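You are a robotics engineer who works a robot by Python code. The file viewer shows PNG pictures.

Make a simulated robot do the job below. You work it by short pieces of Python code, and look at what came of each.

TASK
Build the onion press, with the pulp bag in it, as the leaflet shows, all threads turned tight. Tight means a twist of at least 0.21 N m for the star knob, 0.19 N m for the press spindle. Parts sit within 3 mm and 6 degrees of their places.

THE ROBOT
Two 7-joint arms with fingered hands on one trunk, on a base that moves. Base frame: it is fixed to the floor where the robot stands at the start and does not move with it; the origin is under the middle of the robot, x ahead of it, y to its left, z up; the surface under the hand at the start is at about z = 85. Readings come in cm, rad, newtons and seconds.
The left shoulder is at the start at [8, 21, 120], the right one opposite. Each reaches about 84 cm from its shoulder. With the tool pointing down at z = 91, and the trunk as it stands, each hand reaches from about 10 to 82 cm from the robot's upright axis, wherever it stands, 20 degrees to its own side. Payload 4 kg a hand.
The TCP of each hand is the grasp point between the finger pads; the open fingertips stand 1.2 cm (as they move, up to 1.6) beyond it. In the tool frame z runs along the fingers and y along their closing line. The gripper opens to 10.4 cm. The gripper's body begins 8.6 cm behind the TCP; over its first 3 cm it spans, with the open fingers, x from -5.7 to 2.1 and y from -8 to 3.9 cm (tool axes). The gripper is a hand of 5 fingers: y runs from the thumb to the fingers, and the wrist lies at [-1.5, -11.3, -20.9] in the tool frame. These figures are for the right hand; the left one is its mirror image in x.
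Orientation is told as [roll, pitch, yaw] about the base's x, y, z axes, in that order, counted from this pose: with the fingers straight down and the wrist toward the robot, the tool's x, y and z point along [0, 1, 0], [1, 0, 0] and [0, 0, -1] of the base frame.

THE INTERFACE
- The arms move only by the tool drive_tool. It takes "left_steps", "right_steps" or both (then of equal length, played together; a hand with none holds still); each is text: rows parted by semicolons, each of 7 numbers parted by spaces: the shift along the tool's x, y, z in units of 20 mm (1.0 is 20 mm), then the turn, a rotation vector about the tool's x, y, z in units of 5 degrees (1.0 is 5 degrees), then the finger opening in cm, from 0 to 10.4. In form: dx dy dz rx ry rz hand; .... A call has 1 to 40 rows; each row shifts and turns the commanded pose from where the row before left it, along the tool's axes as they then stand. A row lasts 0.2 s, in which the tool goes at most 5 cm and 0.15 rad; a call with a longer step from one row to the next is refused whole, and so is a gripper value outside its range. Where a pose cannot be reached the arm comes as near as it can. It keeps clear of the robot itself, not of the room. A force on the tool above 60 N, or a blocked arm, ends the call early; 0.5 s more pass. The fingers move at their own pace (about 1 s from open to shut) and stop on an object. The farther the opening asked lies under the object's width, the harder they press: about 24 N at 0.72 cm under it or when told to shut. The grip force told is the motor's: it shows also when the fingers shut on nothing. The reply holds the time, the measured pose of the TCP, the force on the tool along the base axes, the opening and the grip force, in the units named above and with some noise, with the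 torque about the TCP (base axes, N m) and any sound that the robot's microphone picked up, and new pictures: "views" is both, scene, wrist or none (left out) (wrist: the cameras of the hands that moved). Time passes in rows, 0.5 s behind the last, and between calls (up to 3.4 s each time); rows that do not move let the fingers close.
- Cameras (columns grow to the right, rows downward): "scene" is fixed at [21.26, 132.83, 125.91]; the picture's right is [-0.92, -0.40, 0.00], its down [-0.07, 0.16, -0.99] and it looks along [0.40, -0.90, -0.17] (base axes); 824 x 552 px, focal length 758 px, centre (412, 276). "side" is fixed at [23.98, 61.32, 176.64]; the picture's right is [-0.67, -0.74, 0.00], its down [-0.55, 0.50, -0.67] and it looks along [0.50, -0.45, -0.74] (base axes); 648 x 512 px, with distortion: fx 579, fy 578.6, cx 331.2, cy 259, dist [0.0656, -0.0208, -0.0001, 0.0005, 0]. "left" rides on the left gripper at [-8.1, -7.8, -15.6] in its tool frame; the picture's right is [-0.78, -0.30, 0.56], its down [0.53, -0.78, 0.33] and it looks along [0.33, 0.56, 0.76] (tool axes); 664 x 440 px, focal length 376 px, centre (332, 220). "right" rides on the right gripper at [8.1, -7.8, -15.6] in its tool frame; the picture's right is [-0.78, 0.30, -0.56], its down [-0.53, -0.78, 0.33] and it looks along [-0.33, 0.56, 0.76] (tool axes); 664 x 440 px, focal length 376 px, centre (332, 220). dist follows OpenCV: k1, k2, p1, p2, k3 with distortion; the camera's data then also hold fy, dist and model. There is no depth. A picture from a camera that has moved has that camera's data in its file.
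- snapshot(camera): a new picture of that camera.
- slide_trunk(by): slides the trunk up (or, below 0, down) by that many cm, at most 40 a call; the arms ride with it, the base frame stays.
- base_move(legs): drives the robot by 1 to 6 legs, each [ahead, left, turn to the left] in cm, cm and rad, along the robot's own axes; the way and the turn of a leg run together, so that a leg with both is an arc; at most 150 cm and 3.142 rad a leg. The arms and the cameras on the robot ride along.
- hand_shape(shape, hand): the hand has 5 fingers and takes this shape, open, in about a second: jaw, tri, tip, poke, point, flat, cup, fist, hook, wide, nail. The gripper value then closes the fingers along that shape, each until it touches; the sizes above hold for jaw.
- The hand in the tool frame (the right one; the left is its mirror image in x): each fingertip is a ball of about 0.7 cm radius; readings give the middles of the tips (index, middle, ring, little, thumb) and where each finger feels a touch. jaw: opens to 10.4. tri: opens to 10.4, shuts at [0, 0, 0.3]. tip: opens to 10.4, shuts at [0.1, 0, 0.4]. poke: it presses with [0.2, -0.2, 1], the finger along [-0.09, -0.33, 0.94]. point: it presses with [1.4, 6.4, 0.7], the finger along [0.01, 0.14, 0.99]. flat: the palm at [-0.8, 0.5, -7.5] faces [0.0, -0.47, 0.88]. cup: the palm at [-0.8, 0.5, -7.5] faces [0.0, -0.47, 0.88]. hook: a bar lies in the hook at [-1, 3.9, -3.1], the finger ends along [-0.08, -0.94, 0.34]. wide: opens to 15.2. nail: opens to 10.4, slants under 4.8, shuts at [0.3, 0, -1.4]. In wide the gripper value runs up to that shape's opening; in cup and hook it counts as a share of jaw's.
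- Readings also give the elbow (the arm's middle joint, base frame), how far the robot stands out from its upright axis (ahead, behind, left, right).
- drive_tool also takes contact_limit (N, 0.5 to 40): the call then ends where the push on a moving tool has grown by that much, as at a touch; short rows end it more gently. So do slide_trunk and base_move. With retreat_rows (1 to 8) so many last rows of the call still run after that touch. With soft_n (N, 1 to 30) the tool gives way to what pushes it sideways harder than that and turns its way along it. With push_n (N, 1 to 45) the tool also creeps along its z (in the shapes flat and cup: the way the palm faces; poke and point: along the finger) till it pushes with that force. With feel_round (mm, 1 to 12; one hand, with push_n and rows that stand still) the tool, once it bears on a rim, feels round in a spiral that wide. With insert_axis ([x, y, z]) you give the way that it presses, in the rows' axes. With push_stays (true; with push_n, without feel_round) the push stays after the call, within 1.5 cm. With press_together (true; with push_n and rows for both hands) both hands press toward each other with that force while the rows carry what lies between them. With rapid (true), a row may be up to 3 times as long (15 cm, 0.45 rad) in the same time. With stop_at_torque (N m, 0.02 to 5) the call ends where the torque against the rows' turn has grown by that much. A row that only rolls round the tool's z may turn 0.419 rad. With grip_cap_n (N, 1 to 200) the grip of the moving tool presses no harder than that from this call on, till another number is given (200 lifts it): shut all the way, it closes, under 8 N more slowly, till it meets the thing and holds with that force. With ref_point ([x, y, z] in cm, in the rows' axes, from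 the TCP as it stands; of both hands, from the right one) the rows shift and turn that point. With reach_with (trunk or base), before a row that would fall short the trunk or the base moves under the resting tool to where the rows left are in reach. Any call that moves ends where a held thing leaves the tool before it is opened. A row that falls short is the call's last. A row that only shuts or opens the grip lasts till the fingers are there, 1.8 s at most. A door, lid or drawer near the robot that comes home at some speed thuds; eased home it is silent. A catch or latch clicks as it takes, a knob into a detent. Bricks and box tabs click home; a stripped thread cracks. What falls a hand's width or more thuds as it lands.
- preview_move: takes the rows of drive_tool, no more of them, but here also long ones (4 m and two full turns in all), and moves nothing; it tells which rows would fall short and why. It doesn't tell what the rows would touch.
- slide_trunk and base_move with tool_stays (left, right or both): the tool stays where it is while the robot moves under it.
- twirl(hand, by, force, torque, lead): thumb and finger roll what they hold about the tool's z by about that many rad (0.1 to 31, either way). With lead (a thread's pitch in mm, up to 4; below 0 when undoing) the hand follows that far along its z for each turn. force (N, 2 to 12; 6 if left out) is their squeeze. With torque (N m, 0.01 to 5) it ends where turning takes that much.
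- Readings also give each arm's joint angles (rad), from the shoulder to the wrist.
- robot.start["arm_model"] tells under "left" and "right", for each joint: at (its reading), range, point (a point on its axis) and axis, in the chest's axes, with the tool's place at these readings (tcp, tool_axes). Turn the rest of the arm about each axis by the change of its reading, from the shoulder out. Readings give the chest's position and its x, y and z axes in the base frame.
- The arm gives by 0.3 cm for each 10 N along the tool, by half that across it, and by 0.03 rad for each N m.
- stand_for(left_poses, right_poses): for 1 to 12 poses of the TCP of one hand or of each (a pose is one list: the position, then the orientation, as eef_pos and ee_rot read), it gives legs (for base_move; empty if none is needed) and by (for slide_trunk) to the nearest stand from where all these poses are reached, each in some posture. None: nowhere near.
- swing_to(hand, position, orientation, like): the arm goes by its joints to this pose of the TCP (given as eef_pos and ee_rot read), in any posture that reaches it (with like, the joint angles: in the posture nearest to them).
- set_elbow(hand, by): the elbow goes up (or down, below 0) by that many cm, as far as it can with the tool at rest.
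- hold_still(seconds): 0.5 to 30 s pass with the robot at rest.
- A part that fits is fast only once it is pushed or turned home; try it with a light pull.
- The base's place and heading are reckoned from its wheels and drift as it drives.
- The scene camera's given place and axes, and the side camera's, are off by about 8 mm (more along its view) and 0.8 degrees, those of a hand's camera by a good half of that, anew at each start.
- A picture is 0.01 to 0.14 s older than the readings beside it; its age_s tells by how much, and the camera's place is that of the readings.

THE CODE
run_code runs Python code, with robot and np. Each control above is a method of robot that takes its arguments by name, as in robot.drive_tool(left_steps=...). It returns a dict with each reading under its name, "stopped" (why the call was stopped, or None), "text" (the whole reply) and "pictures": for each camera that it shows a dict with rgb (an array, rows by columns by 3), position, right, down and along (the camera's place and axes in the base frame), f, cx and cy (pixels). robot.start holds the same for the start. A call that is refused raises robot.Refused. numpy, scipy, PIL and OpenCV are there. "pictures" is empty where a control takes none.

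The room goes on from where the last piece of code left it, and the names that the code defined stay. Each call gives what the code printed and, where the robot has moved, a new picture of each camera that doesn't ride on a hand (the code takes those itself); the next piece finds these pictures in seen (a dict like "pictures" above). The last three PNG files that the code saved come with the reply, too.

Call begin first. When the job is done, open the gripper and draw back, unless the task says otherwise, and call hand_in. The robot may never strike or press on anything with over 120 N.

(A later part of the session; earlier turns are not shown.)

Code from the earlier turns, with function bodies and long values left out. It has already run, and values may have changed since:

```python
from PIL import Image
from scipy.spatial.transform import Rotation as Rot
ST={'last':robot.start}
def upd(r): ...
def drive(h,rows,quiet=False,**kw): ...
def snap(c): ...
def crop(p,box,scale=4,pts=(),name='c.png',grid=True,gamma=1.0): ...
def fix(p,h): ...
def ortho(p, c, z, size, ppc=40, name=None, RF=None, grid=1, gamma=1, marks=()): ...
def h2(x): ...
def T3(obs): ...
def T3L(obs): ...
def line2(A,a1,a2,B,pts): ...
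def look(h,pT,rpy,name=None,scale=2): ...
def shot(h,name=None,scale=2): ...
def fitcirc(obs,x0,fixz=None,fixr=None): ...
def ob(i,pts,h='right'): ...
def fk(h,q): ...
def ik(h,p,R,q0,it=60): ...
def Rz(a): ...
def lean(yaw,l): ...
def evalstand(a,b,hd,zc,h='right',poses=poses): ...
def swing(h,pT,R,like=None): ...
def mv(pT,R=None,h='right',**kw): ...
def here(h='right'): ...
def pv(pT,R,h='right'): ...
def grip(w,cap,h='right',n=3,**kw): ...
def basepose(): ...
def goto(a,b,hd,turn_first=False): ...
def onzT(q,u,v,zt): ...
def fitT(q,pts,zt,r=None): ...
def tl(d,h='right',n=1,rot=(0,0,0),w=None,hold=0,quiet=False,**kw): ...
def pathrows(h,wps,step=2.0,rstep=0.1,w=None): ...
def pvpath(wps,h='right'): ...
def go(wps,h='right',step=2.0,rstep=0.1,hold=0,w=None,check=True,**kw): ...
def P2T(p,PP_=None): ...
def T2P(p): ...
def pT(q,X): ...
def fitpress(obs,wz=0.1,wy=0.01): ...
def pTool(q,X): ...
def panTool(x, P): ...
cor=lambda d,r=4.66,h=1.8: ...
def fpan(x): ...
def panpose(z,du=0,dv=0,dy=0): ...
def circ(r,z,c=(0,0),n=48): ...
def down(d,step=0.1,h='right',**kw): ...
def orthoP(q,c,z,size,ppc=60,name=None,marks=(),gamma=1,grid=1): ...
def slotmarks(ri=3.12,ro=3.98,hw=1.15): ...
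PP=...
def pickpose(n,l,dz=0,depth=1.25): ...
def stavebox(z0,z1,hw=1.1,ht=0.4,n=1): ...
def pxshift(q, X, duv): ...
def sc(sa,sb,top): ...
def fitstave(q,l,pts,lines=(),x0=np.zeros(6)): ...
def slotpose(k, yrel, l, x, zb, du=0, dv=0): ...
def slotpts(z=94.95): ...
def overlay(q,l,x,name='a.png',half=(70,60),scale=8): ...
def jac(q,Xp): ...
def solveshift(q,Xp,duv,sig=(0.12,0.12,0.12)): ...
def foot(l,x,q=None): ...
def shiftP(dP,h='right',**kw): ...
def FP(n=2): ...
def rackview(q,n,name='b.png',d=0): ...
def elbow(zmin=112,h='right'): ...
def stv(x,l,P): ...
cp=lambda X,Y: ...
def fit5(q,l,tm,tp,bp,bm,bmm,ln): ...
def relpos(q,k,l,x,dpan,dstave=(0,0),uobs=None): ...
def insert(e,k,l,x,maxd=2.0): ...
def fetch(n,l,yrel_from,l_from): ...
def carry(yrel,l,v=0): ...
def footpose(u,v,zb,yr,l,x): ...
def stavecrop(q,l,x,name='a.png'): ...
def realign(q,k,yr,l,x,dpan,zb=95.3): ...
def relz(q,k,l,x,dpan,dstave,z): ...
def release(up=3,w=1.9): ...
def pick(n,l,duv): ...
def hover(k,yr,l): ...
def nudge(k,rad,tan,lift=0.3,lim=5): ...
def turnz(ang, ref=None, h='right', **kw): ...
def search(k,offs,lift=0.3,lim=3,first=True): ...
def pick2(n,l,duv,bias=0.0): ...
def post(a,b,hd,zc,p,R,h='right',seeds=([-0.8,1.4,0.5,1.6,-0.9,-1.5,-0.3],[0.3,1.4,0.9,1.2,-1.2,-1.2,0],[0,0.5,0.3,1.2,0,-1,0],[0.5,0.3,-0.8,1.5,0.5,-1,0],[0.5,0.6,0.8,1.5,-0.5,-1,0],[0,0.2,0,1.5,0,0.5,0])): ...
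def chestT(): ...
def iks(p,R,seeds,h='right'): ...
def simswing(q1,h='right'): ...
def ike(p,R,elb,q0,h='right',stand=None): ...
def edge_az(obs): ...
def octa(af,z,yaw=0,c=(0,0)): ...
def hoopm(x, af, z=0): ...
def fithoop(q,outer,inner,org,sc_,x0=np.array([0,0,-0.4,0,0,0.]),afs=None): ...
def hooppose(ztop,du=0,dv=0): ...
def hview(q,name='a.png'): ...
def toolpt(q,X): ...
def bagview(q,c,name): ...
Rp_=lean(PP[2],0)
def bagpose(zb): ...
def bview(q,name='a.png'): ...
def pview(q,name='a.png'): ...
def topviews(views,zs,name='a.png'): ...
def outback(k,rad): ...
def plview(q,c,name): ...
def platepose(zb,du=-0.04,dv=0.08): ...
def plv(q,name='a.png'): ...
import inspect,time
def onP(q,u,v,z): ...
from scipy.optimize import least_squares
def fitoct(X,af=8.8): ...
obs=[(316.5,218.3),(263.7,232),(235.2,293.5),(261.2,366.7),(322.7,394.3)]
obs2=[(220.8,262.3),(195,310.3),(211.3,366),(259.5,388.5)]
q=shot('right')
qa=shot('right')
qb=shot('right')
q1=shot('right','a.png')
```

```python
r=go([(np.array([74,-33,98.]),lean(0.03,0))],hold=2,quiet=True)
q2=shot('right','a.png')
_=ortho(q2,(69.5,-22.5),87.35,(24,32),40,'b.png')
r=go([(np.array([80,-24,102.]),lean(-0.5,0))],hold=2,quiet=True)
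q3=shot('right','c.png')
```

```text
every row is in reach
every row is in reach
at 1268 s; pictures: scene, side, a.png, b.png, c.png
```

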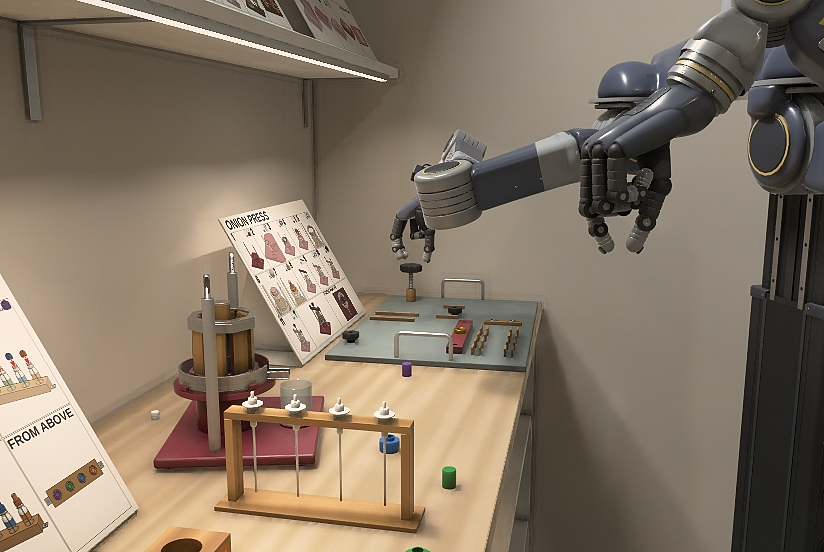

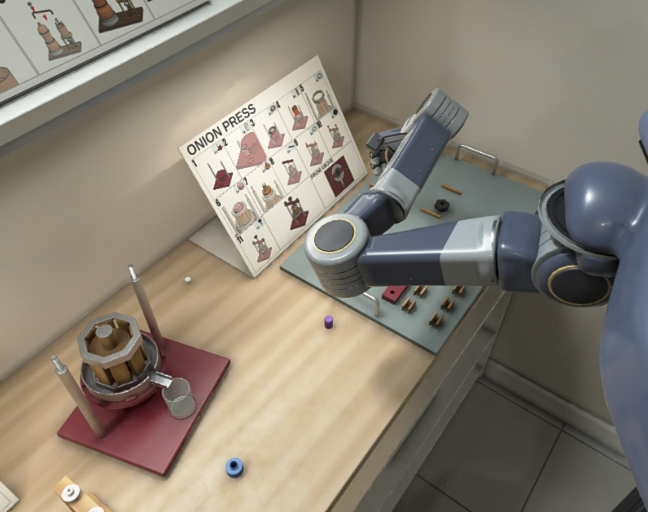

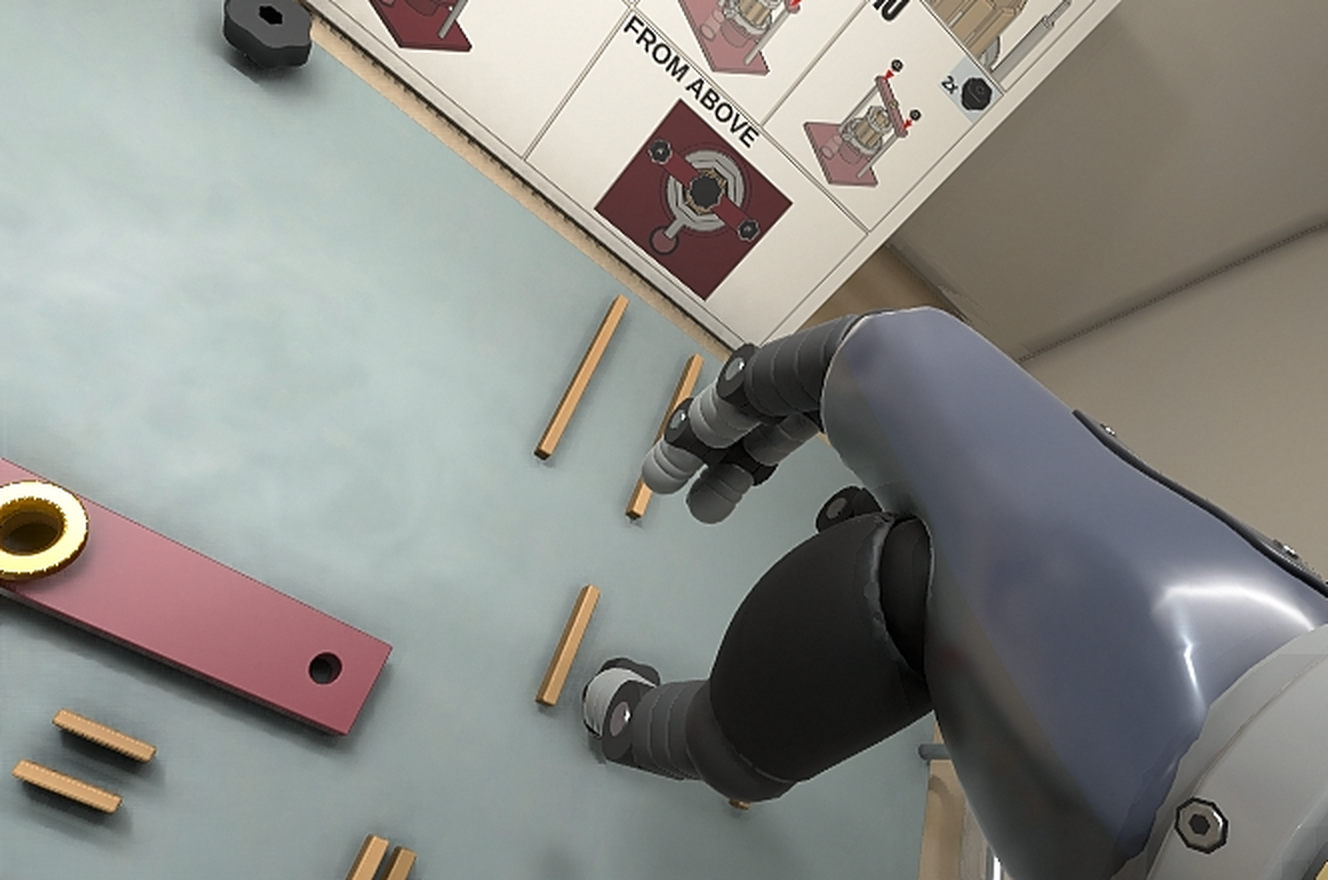

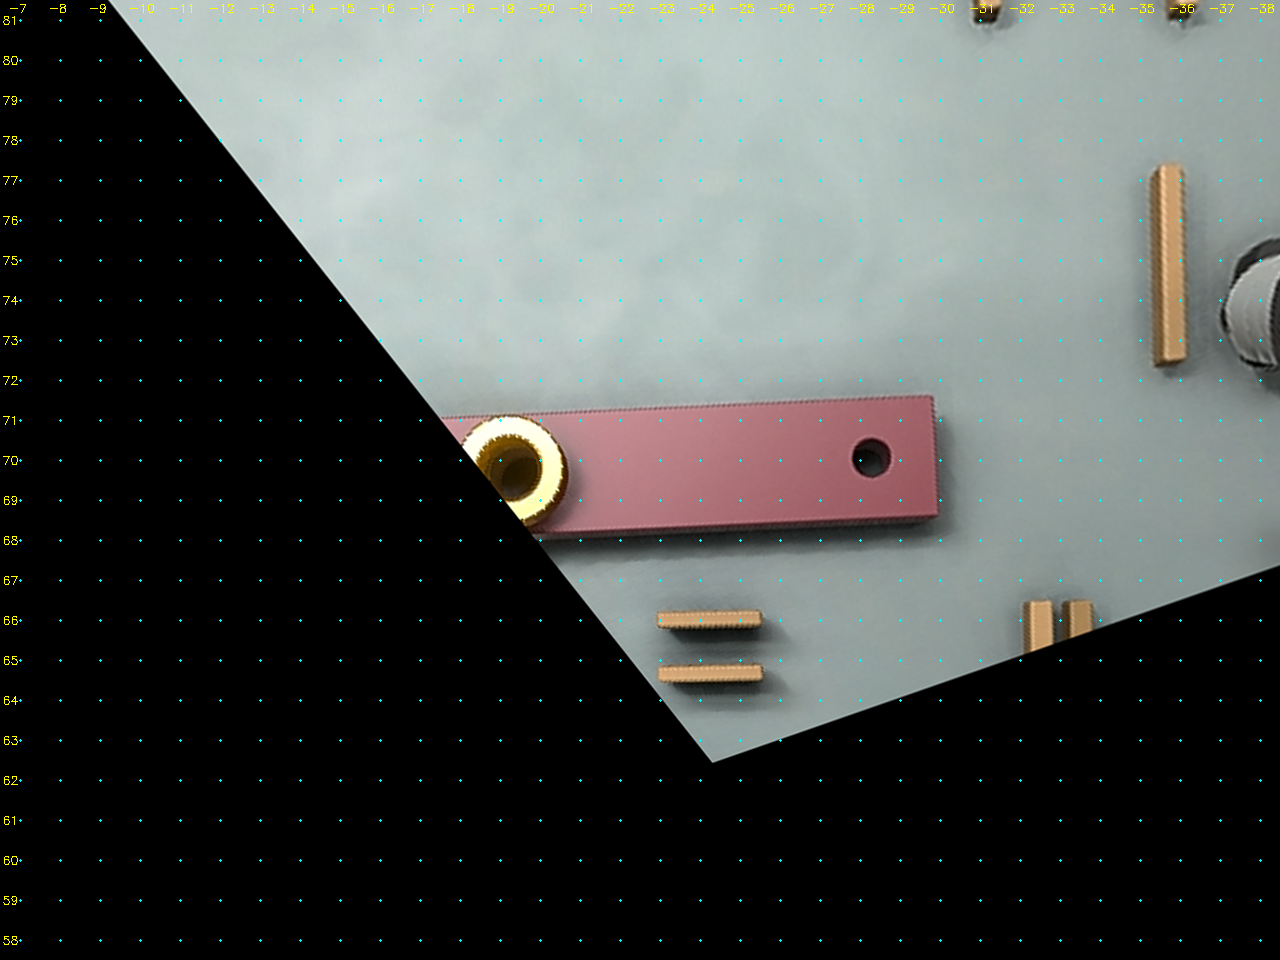

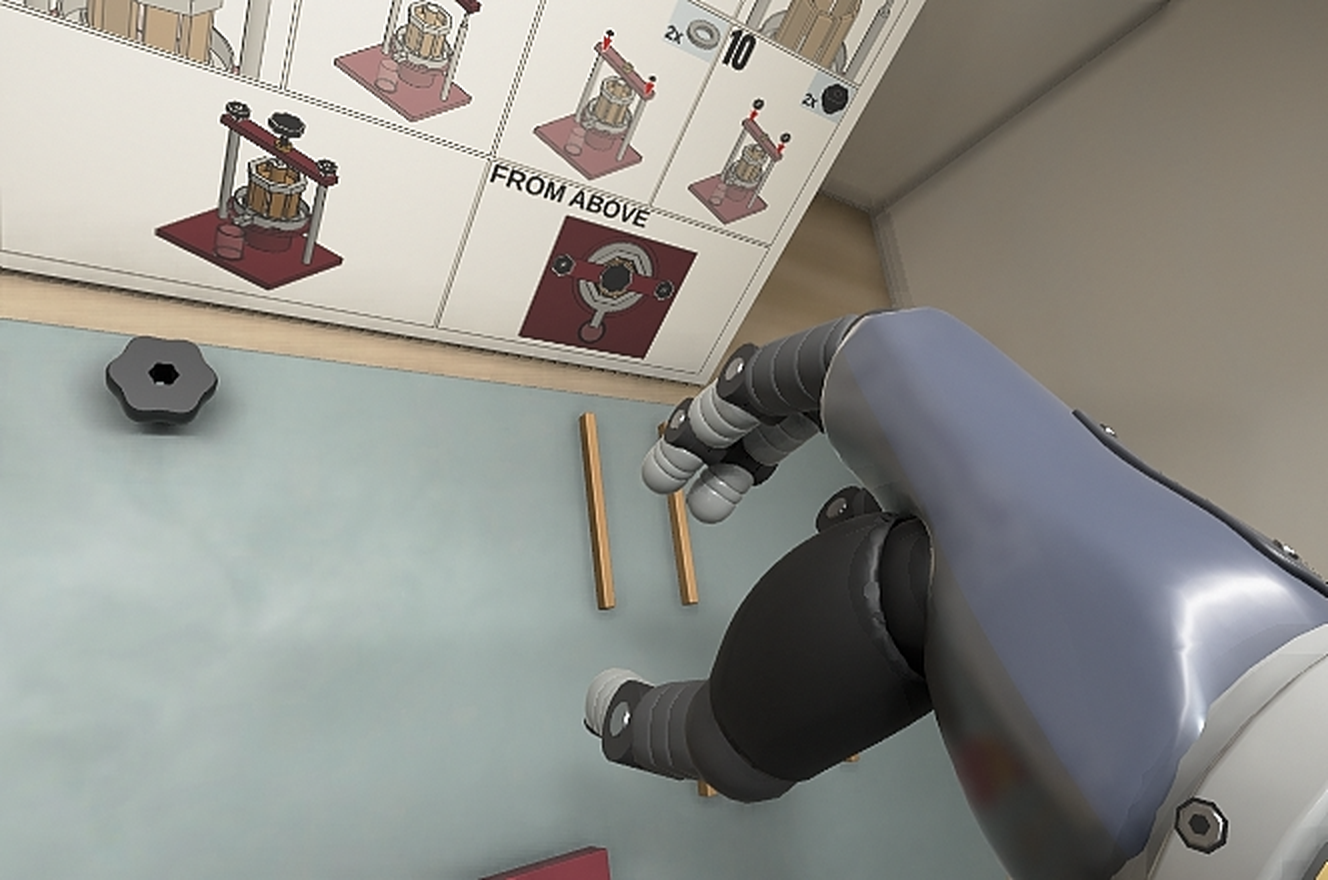

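```python
CB=np.array([69.72,-19.44,0]);CY=0.04;Rc=lean(CY,0)
r=go([(np.array([72,-19.5,96.]),Rc),(CB+[0.2,0,89.6],Rc)],hold=3,w=3.9,step=1.5)
q=shot('right','a.png')
_=ortho(q,(69.7,-17.5),87.35,(12,20),60,'b.png')
print(ST['last']['right_fingertips'],here())
```

```text
every row is in reach
right pos [72.37 -4.5  89.77] rot [0.008, 0.004, 0.246] F [0.1, 0.2, -0.4] T [0.05, -0.03, -0.01] w 3.88 g 0.1 stop None
   > right joints allow a turn about the tool's z of: [1.571, -1.571]
[[0.78, 2.6, 0.44], [-0.91, 2.67, 0.46], [-2.47, -0.76, -5.61], [-3.69, -0.78, -6.23], [-0.03, -2.75, 0.32]] (array([ 69.92, -19.22,  89.79]), array([[-0.04,  1.  , -0.  ],
       [ 1.  ,  0.04,  0.01],
       [ 0.01, -0.  , -1.  ]]))
at 1272 s; pictures: scene, side, a.png, b.png
```

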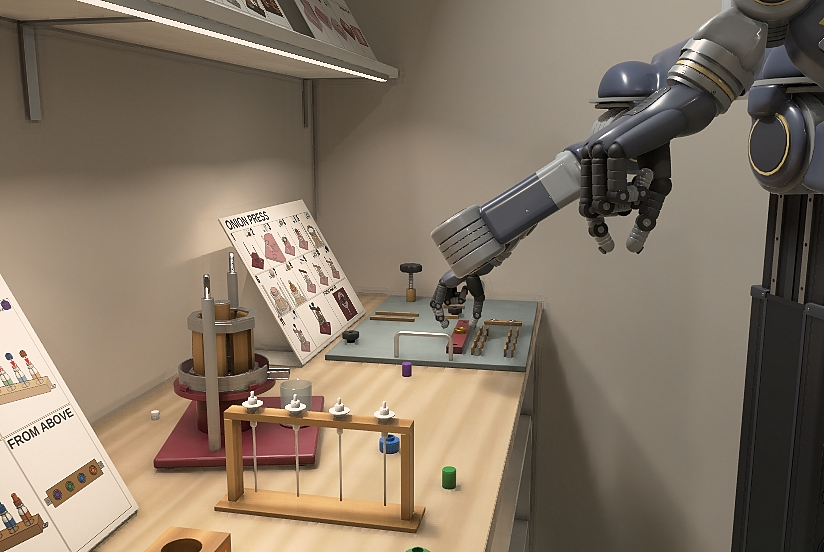

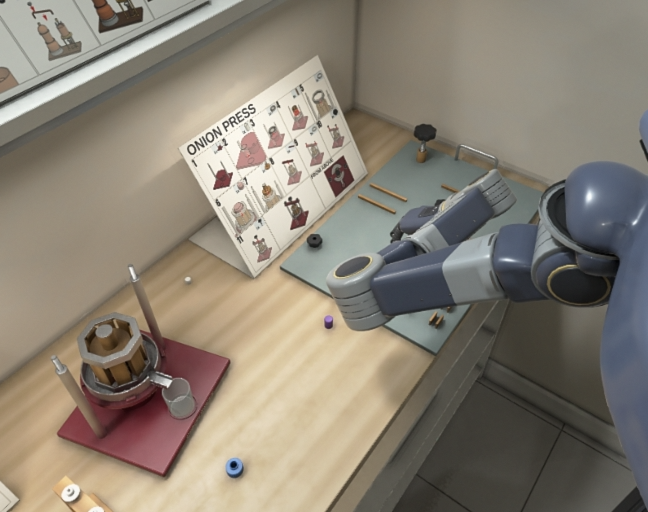

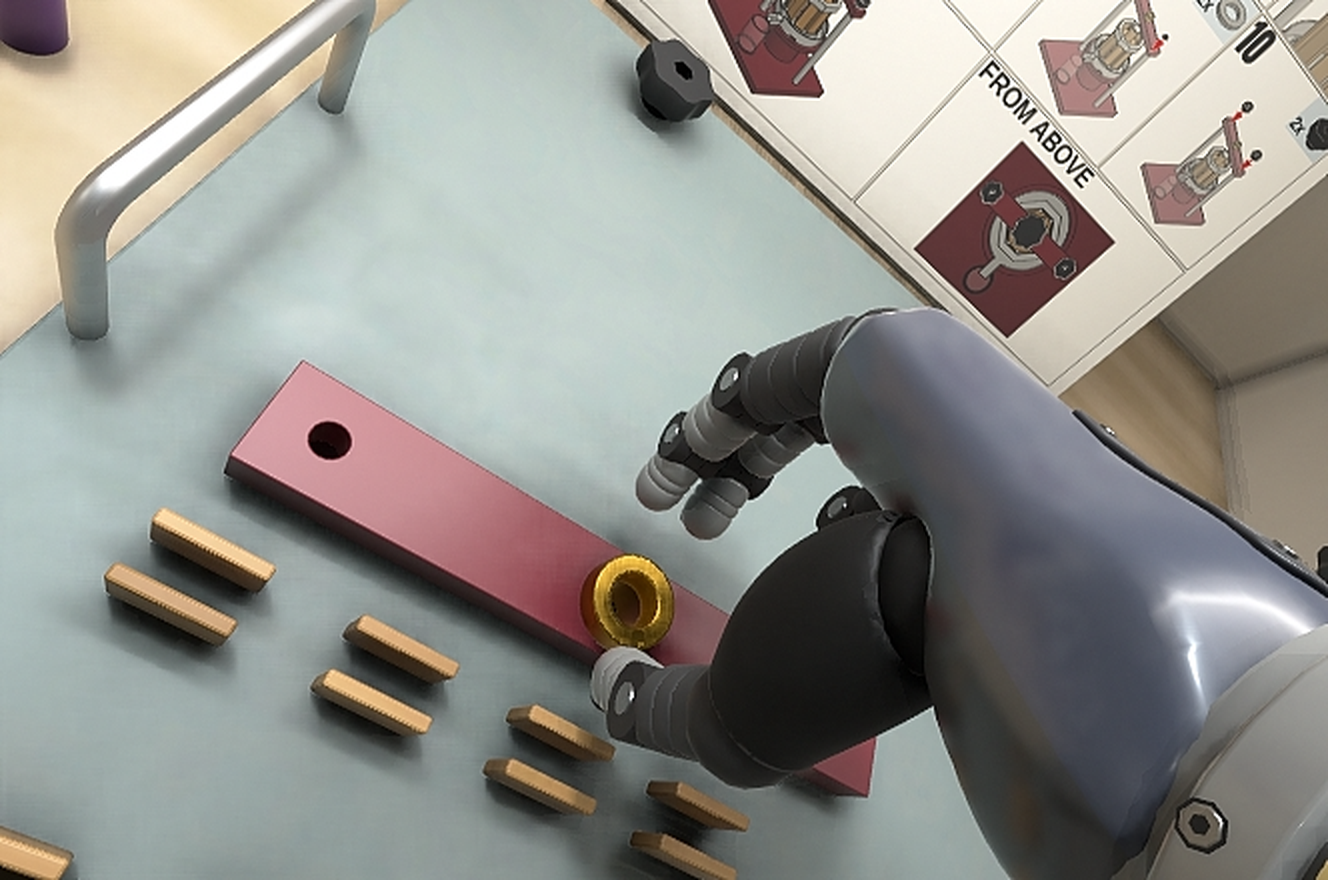

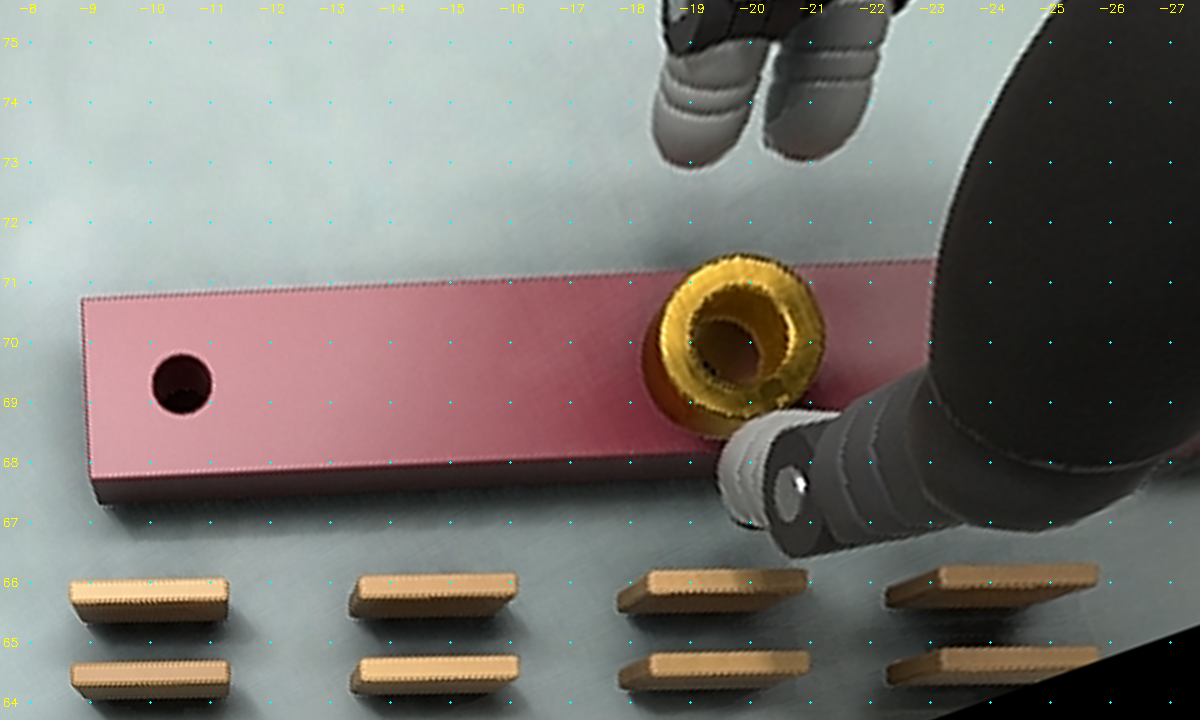

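```python
tl([-0.13,-0.05,0],n=1,hold=1,quiet=True)
r=down(2.8,step=0.12,contact_limit=3)
q=shot('right','a.png')
print(ST['last']['right_fingertips'],here()[0],ST['last'].get('right_touch'),ST['last']['right_mean force'])
s=snap('scene'); _=crop(s,(400,270,530,370),8,name='c.png',gamma=0.8)
```

```text
right pos [72.47 -4.72 87.39] rot [0.006, 0.004, 0.246] F [1.7, -0.2, 1.8] T [0.03, -0.02, 0.0] w 3.73 g 0.0 stop stopped in row 22 (right hand): the force on the tool changed by as much as was asked; the commanded pose now lies on the row's line, as far along as the tool got
   > right_touch: [-, [-1.27, 2.5, 1.21], -, -, [0.05, -3.8, -0.36]]
   > right joints allow a turn about the tool's z of: [1.571, -1.571]
   > stopped in row 22 (right hand): the force on the tool changed by as much as was asked; the commanded pose now lies on the row's line, as far along as the tool got
[[0.92, 2.64, 0.4], [-0.86, 2.63, 0.46], [-2.47, -0.76, -5.61], [-3.69, -0.78, -6.23], [-0.03, -2.75, 0.32]] [ 69.98 -19.44  87.39] [[1.29, 2.79, 1.14], [-1.31, 2.5, 1.29], None, None, [0.02, -3.78, -0.38]] [2.03, 0.11, 1.19]
at 1278 s; pictures: scene, side, a.png, c.png
```

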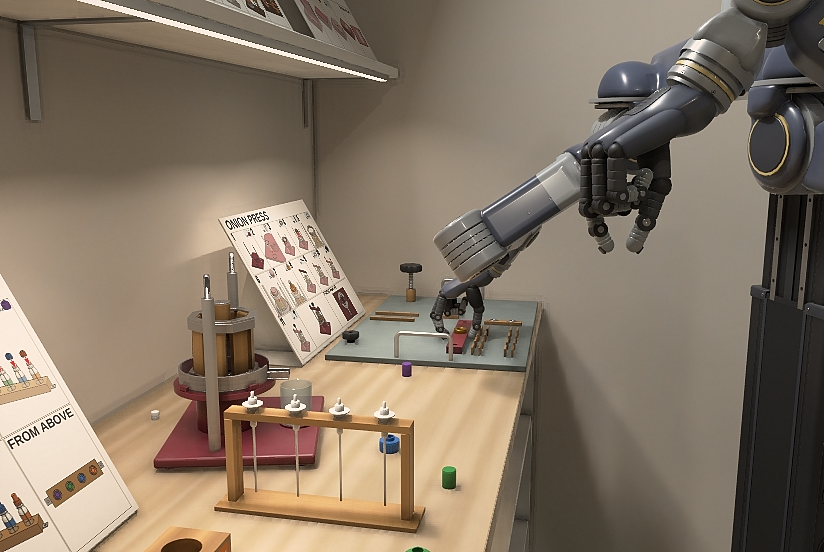

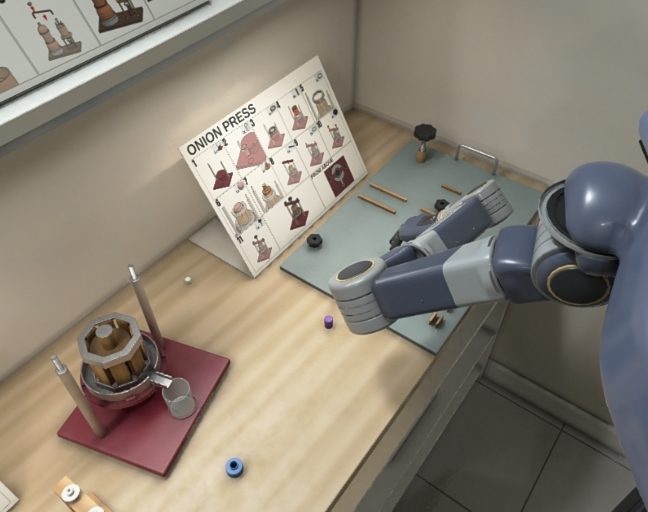

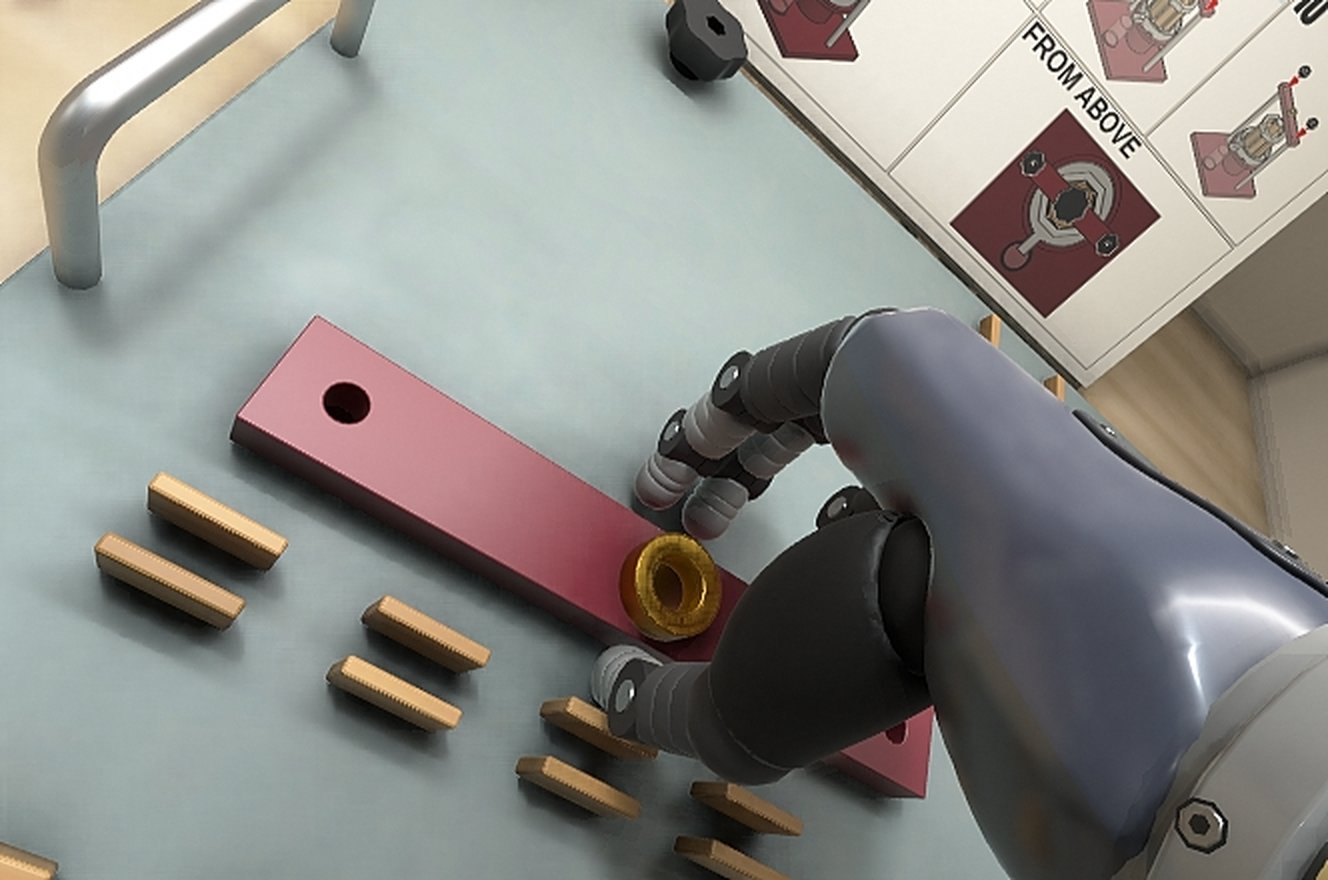

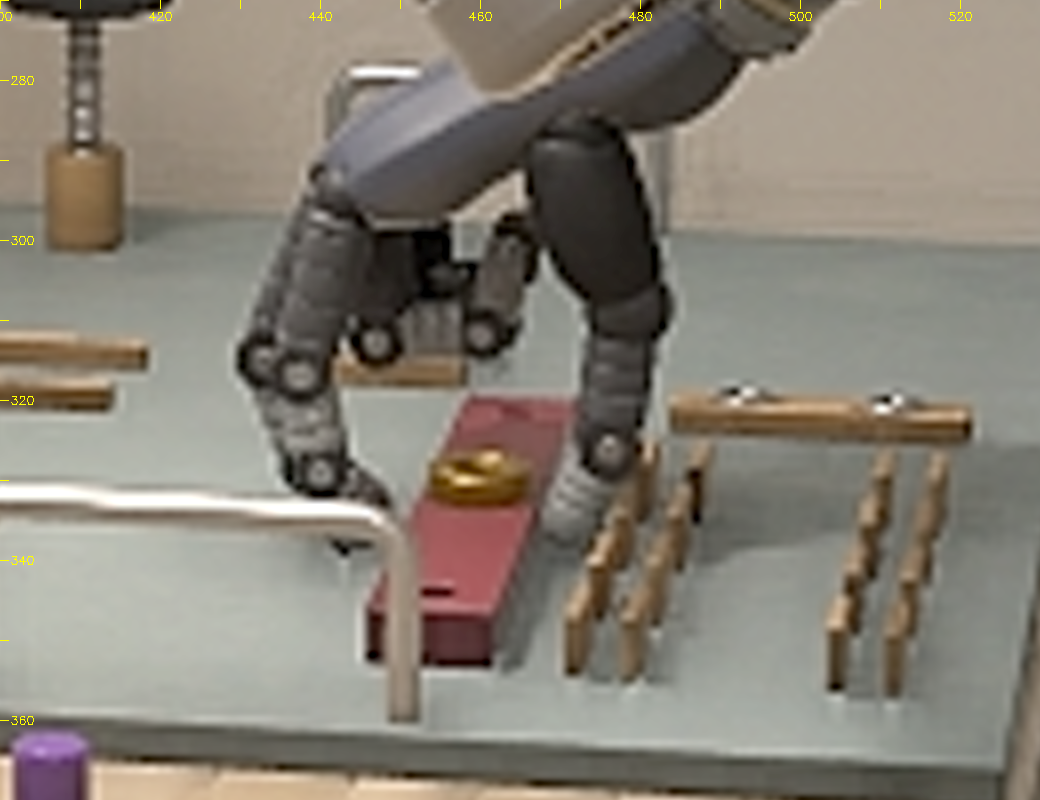

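```python
grip(0,6,n=3)
grip(0,20,n=3)
print(ST['last']['right_fingertips'])
qg=shot('right')
r=down(-1.5,step=0.15,hold=3)
print(FP(2))
q=shot('right','a.png')
print(ST['last']['right_fingertips'],here()[0],ST['last'].get('right_touch'),ST['last']['right_mean force'],ST['last']['right_torque'])
s=snap('scene'); _=crop(s,(400,270,530,370),8,name='c.png',gamma=0.8)
```

```text
right pos [72.37 -4.76 87.44] rot [0.008, 0.004, 0.246] F [0.7, 0.8, 0.2] T [0.04, -0.03, 0.05] w 2.5 g 6.1 stop None
   > right_touch: [[0.78, 1.39, 0.59], [-0.89, 1.25, 0.37], -, -, [0.03, -1.68, 0.39]]
   > right joints allow a turn about the tool's z of: [1.571, -1.571]
right pos [72.37 -4.75 87.42] rot [0.008, 0.004, 0.246] F [-0.8, 0.6, -0.3] T [0.01, 0.01, 0.0] w 2.21 g 19.8 stop None
   > right_touch: [[0.75, 1.3, 0.51], [-0.93, 1.26, 0.28], -, -, [0.01, -1.69, 0.35]]
   > right joints allow a turn about the tool's z of: [1.571, -1.571]
[[0.87, 1.61, 0.38], [-0.92, 1.74, 0.29], [-2.5, -0.63, -6.48], [-3.59, -0.6, -7.05], [0.03, -2.21, 0.3]]
right pos [72.49 -4.81 88.91] rot [0.008, 0.004, 0.246] F [-0.4, -0.3, -5.8] T [0.06, -0.06, -0.02] w 2.18 g 19.8 stop None
   > right_touch: [[0.9, 1.25, 0.43], [-0.93, 1.33, 0.42], -, -, [0.05, -1.7, 0.32]]
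   > right joints allow a turn about the tool's z of: [1.571, -1.571]
[ 0.   -0.15 -5.44]
[[0.87, 1.61, 0.38], [-0.8, 1.77, 0.42], [-2.52, -0.38, -6.49], [-3.77, -0.53, -7.17], [-0.01, -2.24, 0.25]] [ 69.97 -19.54  88.91] [[0.83, 1.34, 0.38], [-0.93, 1.3, 0.42], None, None, [-0.05, -1.69, 0.18]] [0.12, -0.07, -5.63] [0.01, -0.04, -0.02]
at 1286 s; pictures: scene, side, a.png, c.png
```

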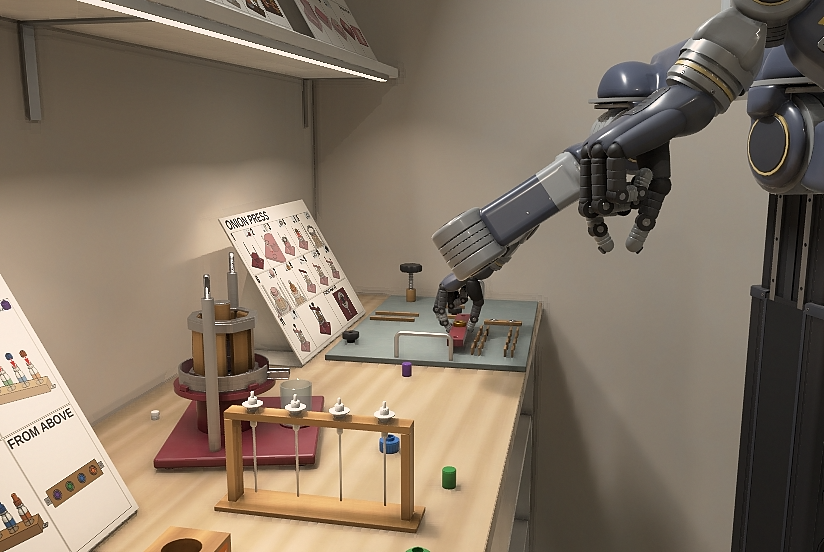

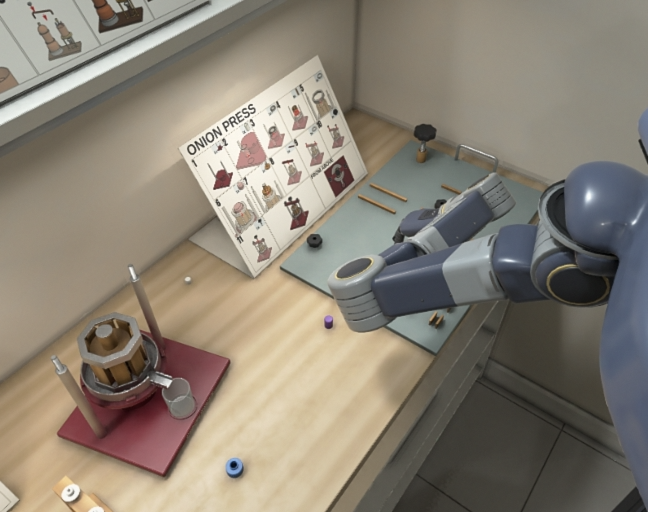

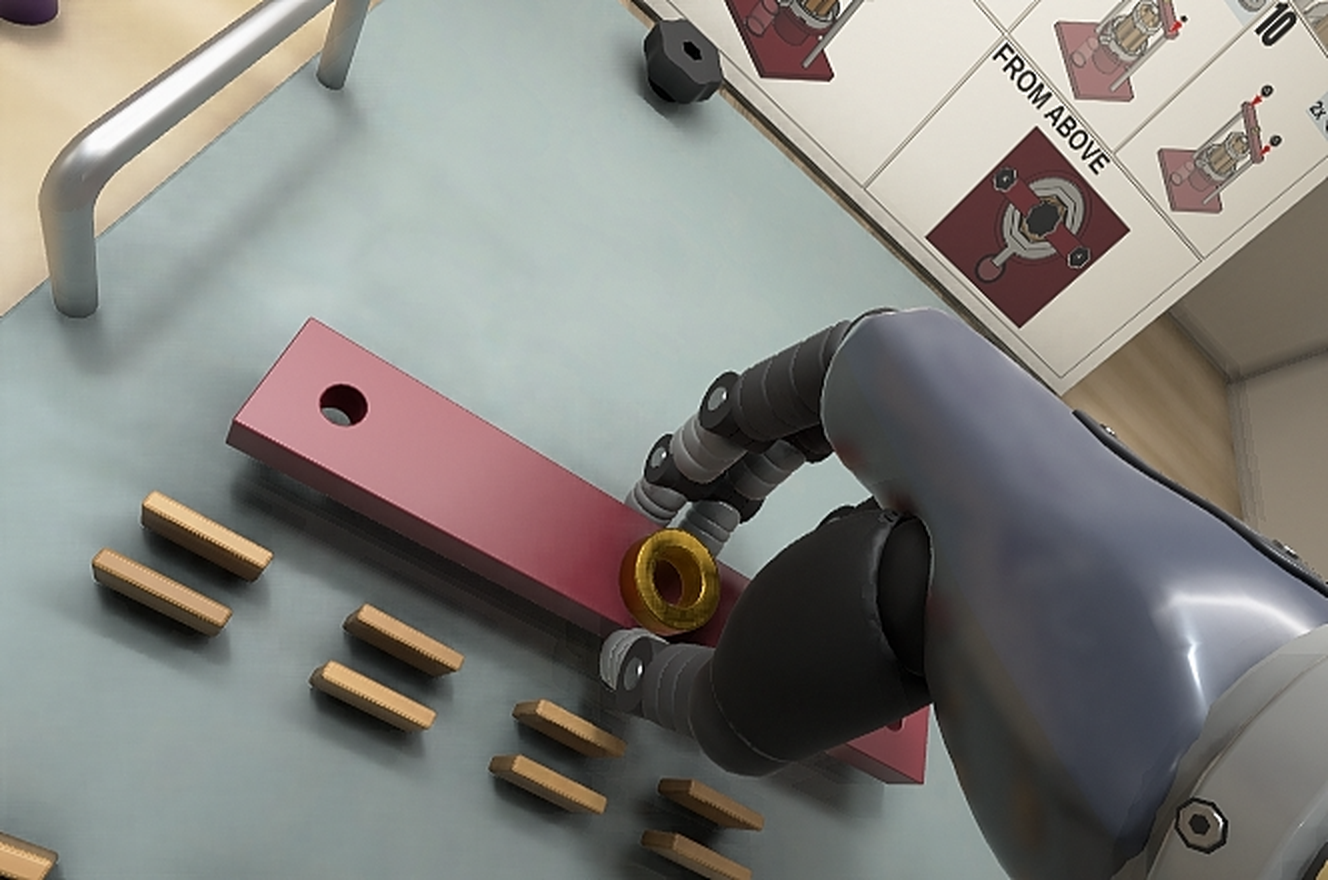

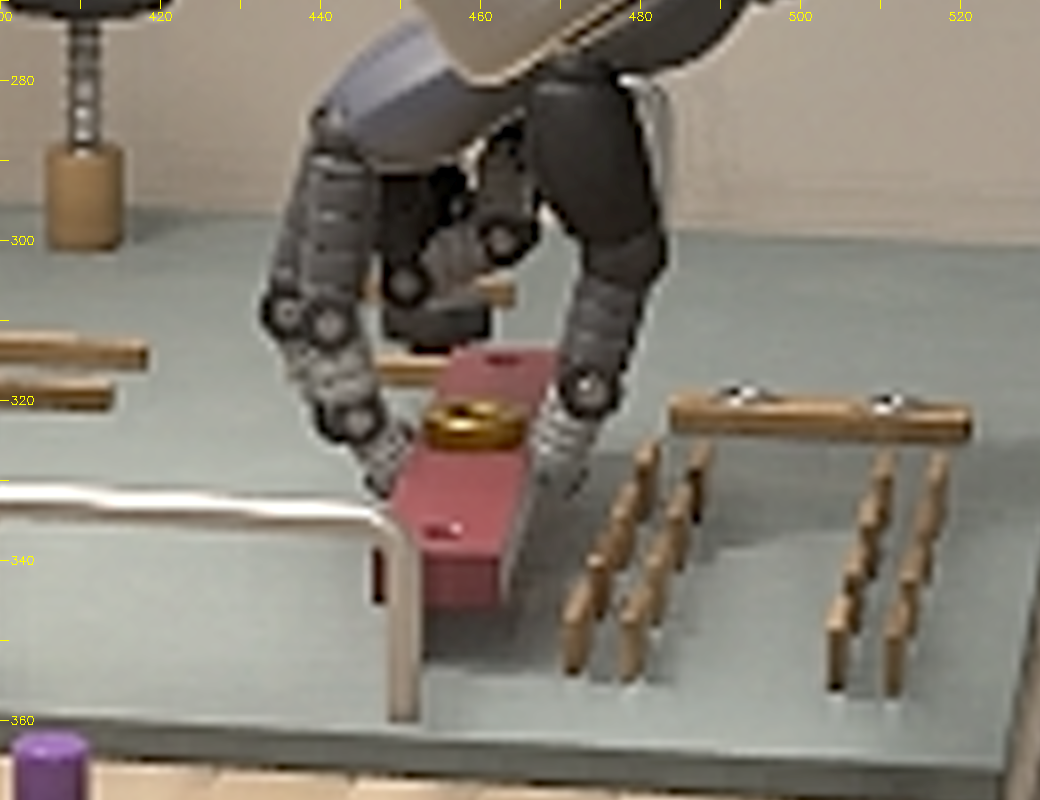

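```python
qc0=q
upd(robot.hold_still(seconds=12))
qc1=shot('right')
def two(qs,boxes,scale=8,name='a.png'):
    rows=[np.hstack([crop(qq,b,scale,name=None) for b in boxes]) for qq in qs]
    Image.fromarray(np.vstack(rows)).save(name)
two((qg,qc0,qc1),[(105,155,195,225),(295,255,365,325),(410,340,470,410)],6)
print(ST['last']['right_fingertips'],ST['last'].get('right_touch'),ST['last']['right_mean force'])
```

```text
[[0.87, 1.61, 0.38], [-0.8, 1.77, 0.42], [-2.52, -0.38, -6.49], [-3.77, -0.53, -7.17], [-0.01, -2.24, 0.25]] [[0.89, 1.28, 0.39], [-0.89, 1.35, 0.43], None, None, [-0.02, -1.71, 0.25]] [0.11, -0.23, -5.73]
at 1298 s; pictures: scene, side, a.png
```

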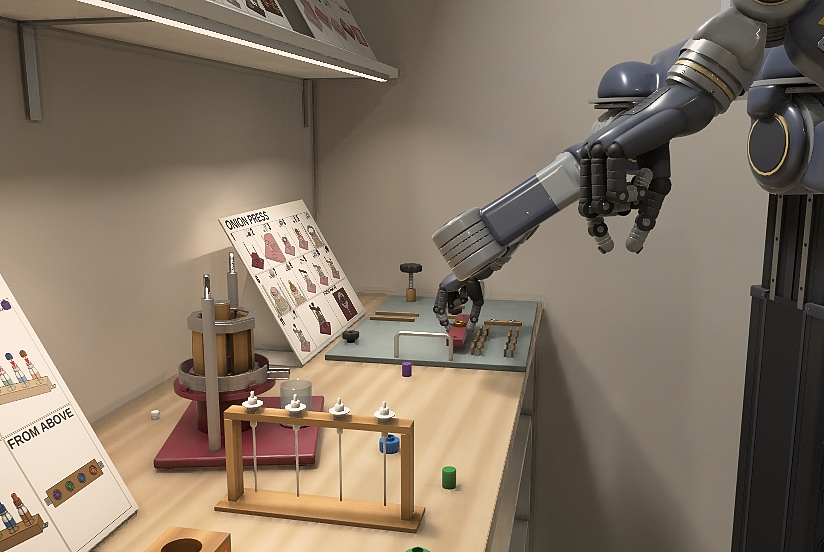

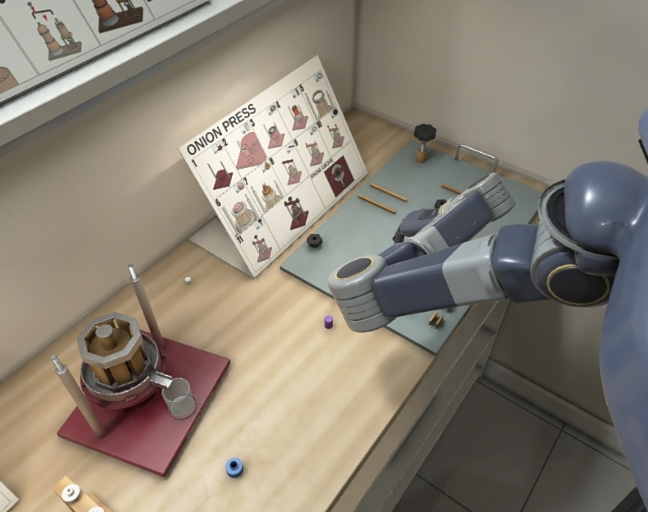

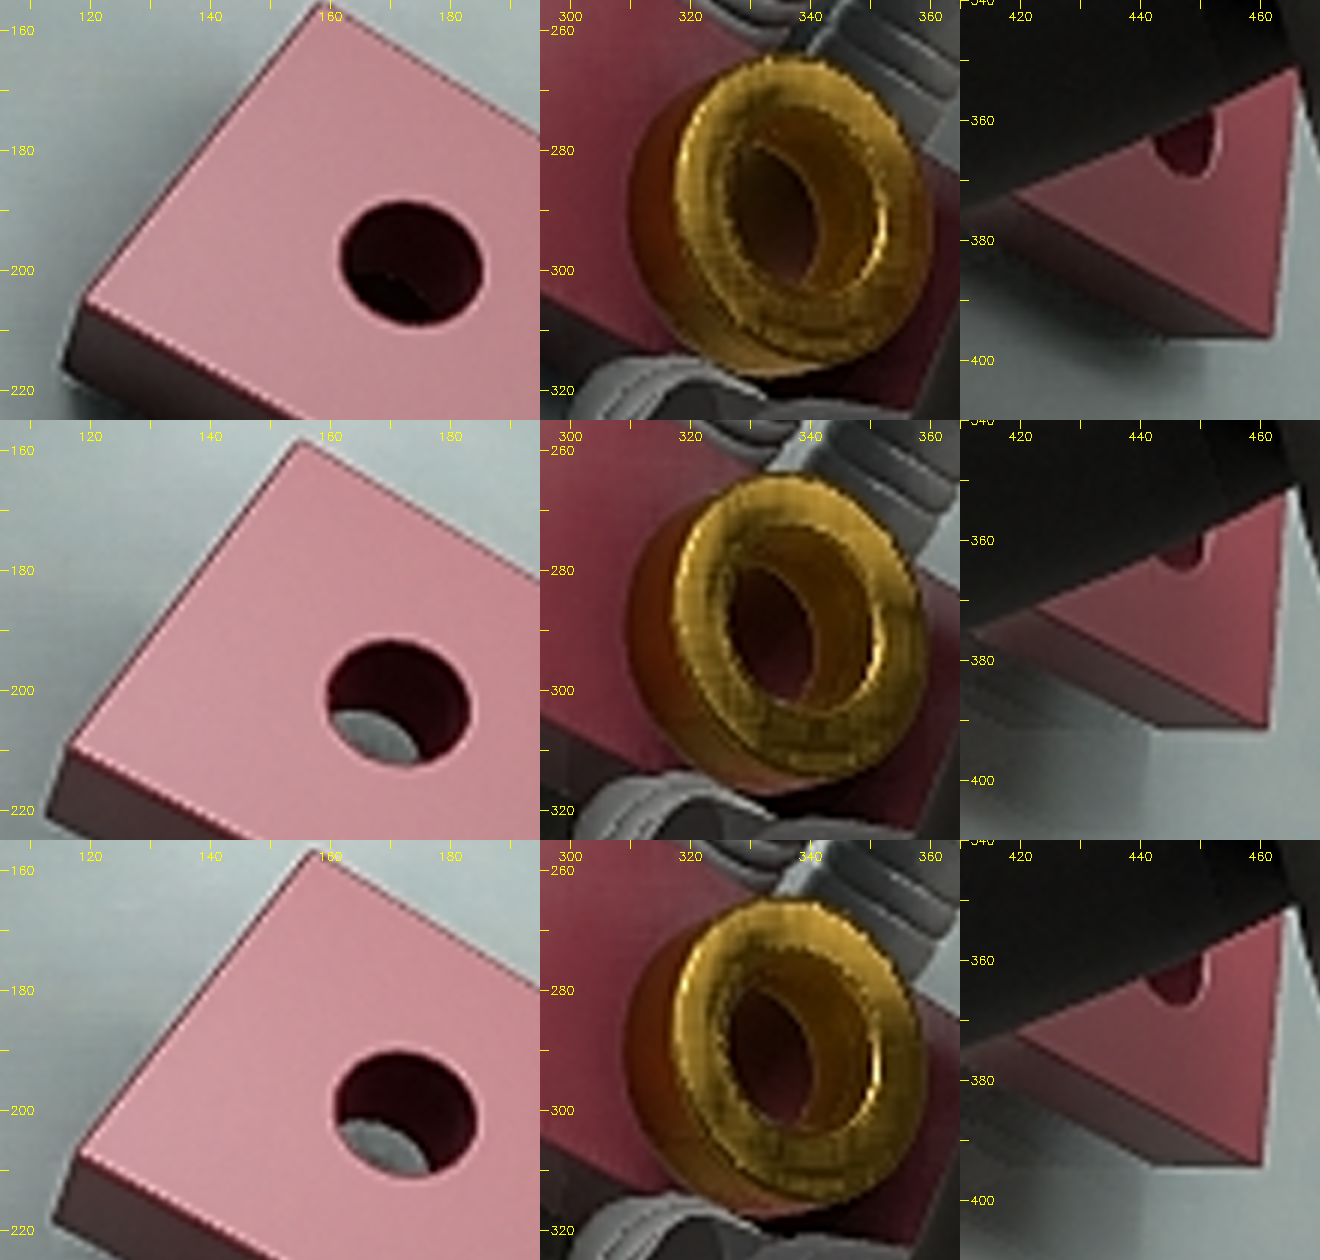

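```python
from scipy.ndimage import map_coordinates,gaussian_filter
def edgefit(q,model,x0,free=None,rng=(4,2,1.2),proj=None,prior=None,mask=None):
    # model(x)-> (pts Nx3, tangents Nx3) ; proj: pts->px
    proj=proj or (lambda X:pTool(q,X))
    im=gaussian_filter(q['rgb'].astype(float),(0.6,0.6,0))
    x=np.array(x0,float);free=list(range(len(x))) if free is None else free
    for R_ in rng:
        P,Tn=model(x);u=proj(P);t=proj(P+0.01*Tn)-u;t/=np.linalg.norm(t,axis=1)[:,None];n=np.c_[-t[:,1],t[:,0]]
        s=np.arange(-R_-0.5,R_+0.51,0.25);S=u[:,None,:]+s[None,:,None]*n[:,None,:]
        Pr=np.stack([map_coordinates(im[...,c],[S[...,1],S[...,0]],order=3,mode='nearest') for c in range(3)],-1)
        G=np.linalg.norm(Pr[:,4:]-Pr[:,:-4],axis=-1);k=G.argmax(1);g=G.max(1);ss=s[2:-2][k]
        ok=(g>6)&(k>0)&(k<G.shape[1]-1)&(u[:,0]>3)&(u[:,0]<660)&(u[:,1]>3)&(u[:,1]<436)
        if mask is not None: ok&=mask(u)
        tgt=u+ss[:,None]*n
        def res(y):
            xx=x.copy();xx[free]=y;r=((proj(model(xx)[0])-tgt)*n).sum(1)[ok]
            return r if prior is None else np.r_[r,prior(xx)]
        so=least_squares(res,x[free],loss='soft_l1',f_scale=0.3);x[free]=so.x
    return x,np.median(np.abs(so.fun)).round(2),int(ok.sum()),tgt[ok]
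def seg(a,b,n): a,b=np.array(a,float),np.array(b,float);t=np.linspace(0,1,n)[:,None];return a+(b-a)*t,np.tile((b-a)/np.linalg.norm(b-a),(n,1))
def arc(c,r,a0=0,a1=2*np.pi,n=24):
    t=np.linspace(a0,a1,n,endpoint=(a1-a0<6.28));return np.array(c)+r*np.c_[np.cos(t),np.sin(t),0*t],np.c_[-np.sin(t),np.cos(t),0*t]
def cat(L): return np.vstack([l[0] for l in L]),np.vstack([l[1] for l in L])
def barmodel(x):
    # bar frame: x along bar (+ left), y across (+ far), z down from top face
    L,Wd,Tk,hs,hr,nh,nr=x[6:13]
    P,Tn=cat([seg([L,-Wd+.2,0],[L,Wd-.2,0],10),seg([L-.2,Wd,0],[2,Wd,0],20),seg([L-.2,-Wd,0],[1.5,-Wd,0],20),seg([L-.2,-Wd,Tk],[1.5,-Wd,Tk],10),
      arc([hs,0,0],hr),arc([0,0,-nh],nr,2.0,5.2,12),seg([-L,-Wd+.1,0],[-L,0.3,0],8),seg([-L+.1,-Wd,0],[-7,-Wd,0],8),seg([-L,-Wd,0.1],[-L,-Wd,Tk-.1],4)])
    Rm=Rot.from_rotvec(x[3:6]).as_matrix();return P@Rm.T+x[:3],Tn@Rm.T
xb=np.array([0,-0.25,0.05,0,0,0,10.4,1.5,1.2,8.84,0.48,0.65,1.3])
xg,e,n,t=edgefit(qg,barmodel,xb,free=[0,1,2,3,4,5],rng=(6,3));print(xg,e,n)
xg,e,n,t=edgefit(qg,barmodel,xg,free=[0,1,2,5,6,7,8,10,11,12],rng=(2,1.2),prior=None);print(np.round(xg,3).tolist(),e,n)
_=crop(qg,(100,140,480,410),3.6,pTool(qg,barmodel(xg)[0]),name='a.png')
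```

```text
[-0.   -0.3  -0.32  0.04  0.01 -0.01 10.4   1.5   1.2   8.84  0.48  0.65  1.3 ] 0.21 111
[0.005, -0.311, -0.346, 0.042, 0.009, -0.013, 10.371, 1.496, 1.241, 8.84, 0.488, 0.703, 1.263] 0.17 107
at 1298 s; pictures: a.png
```

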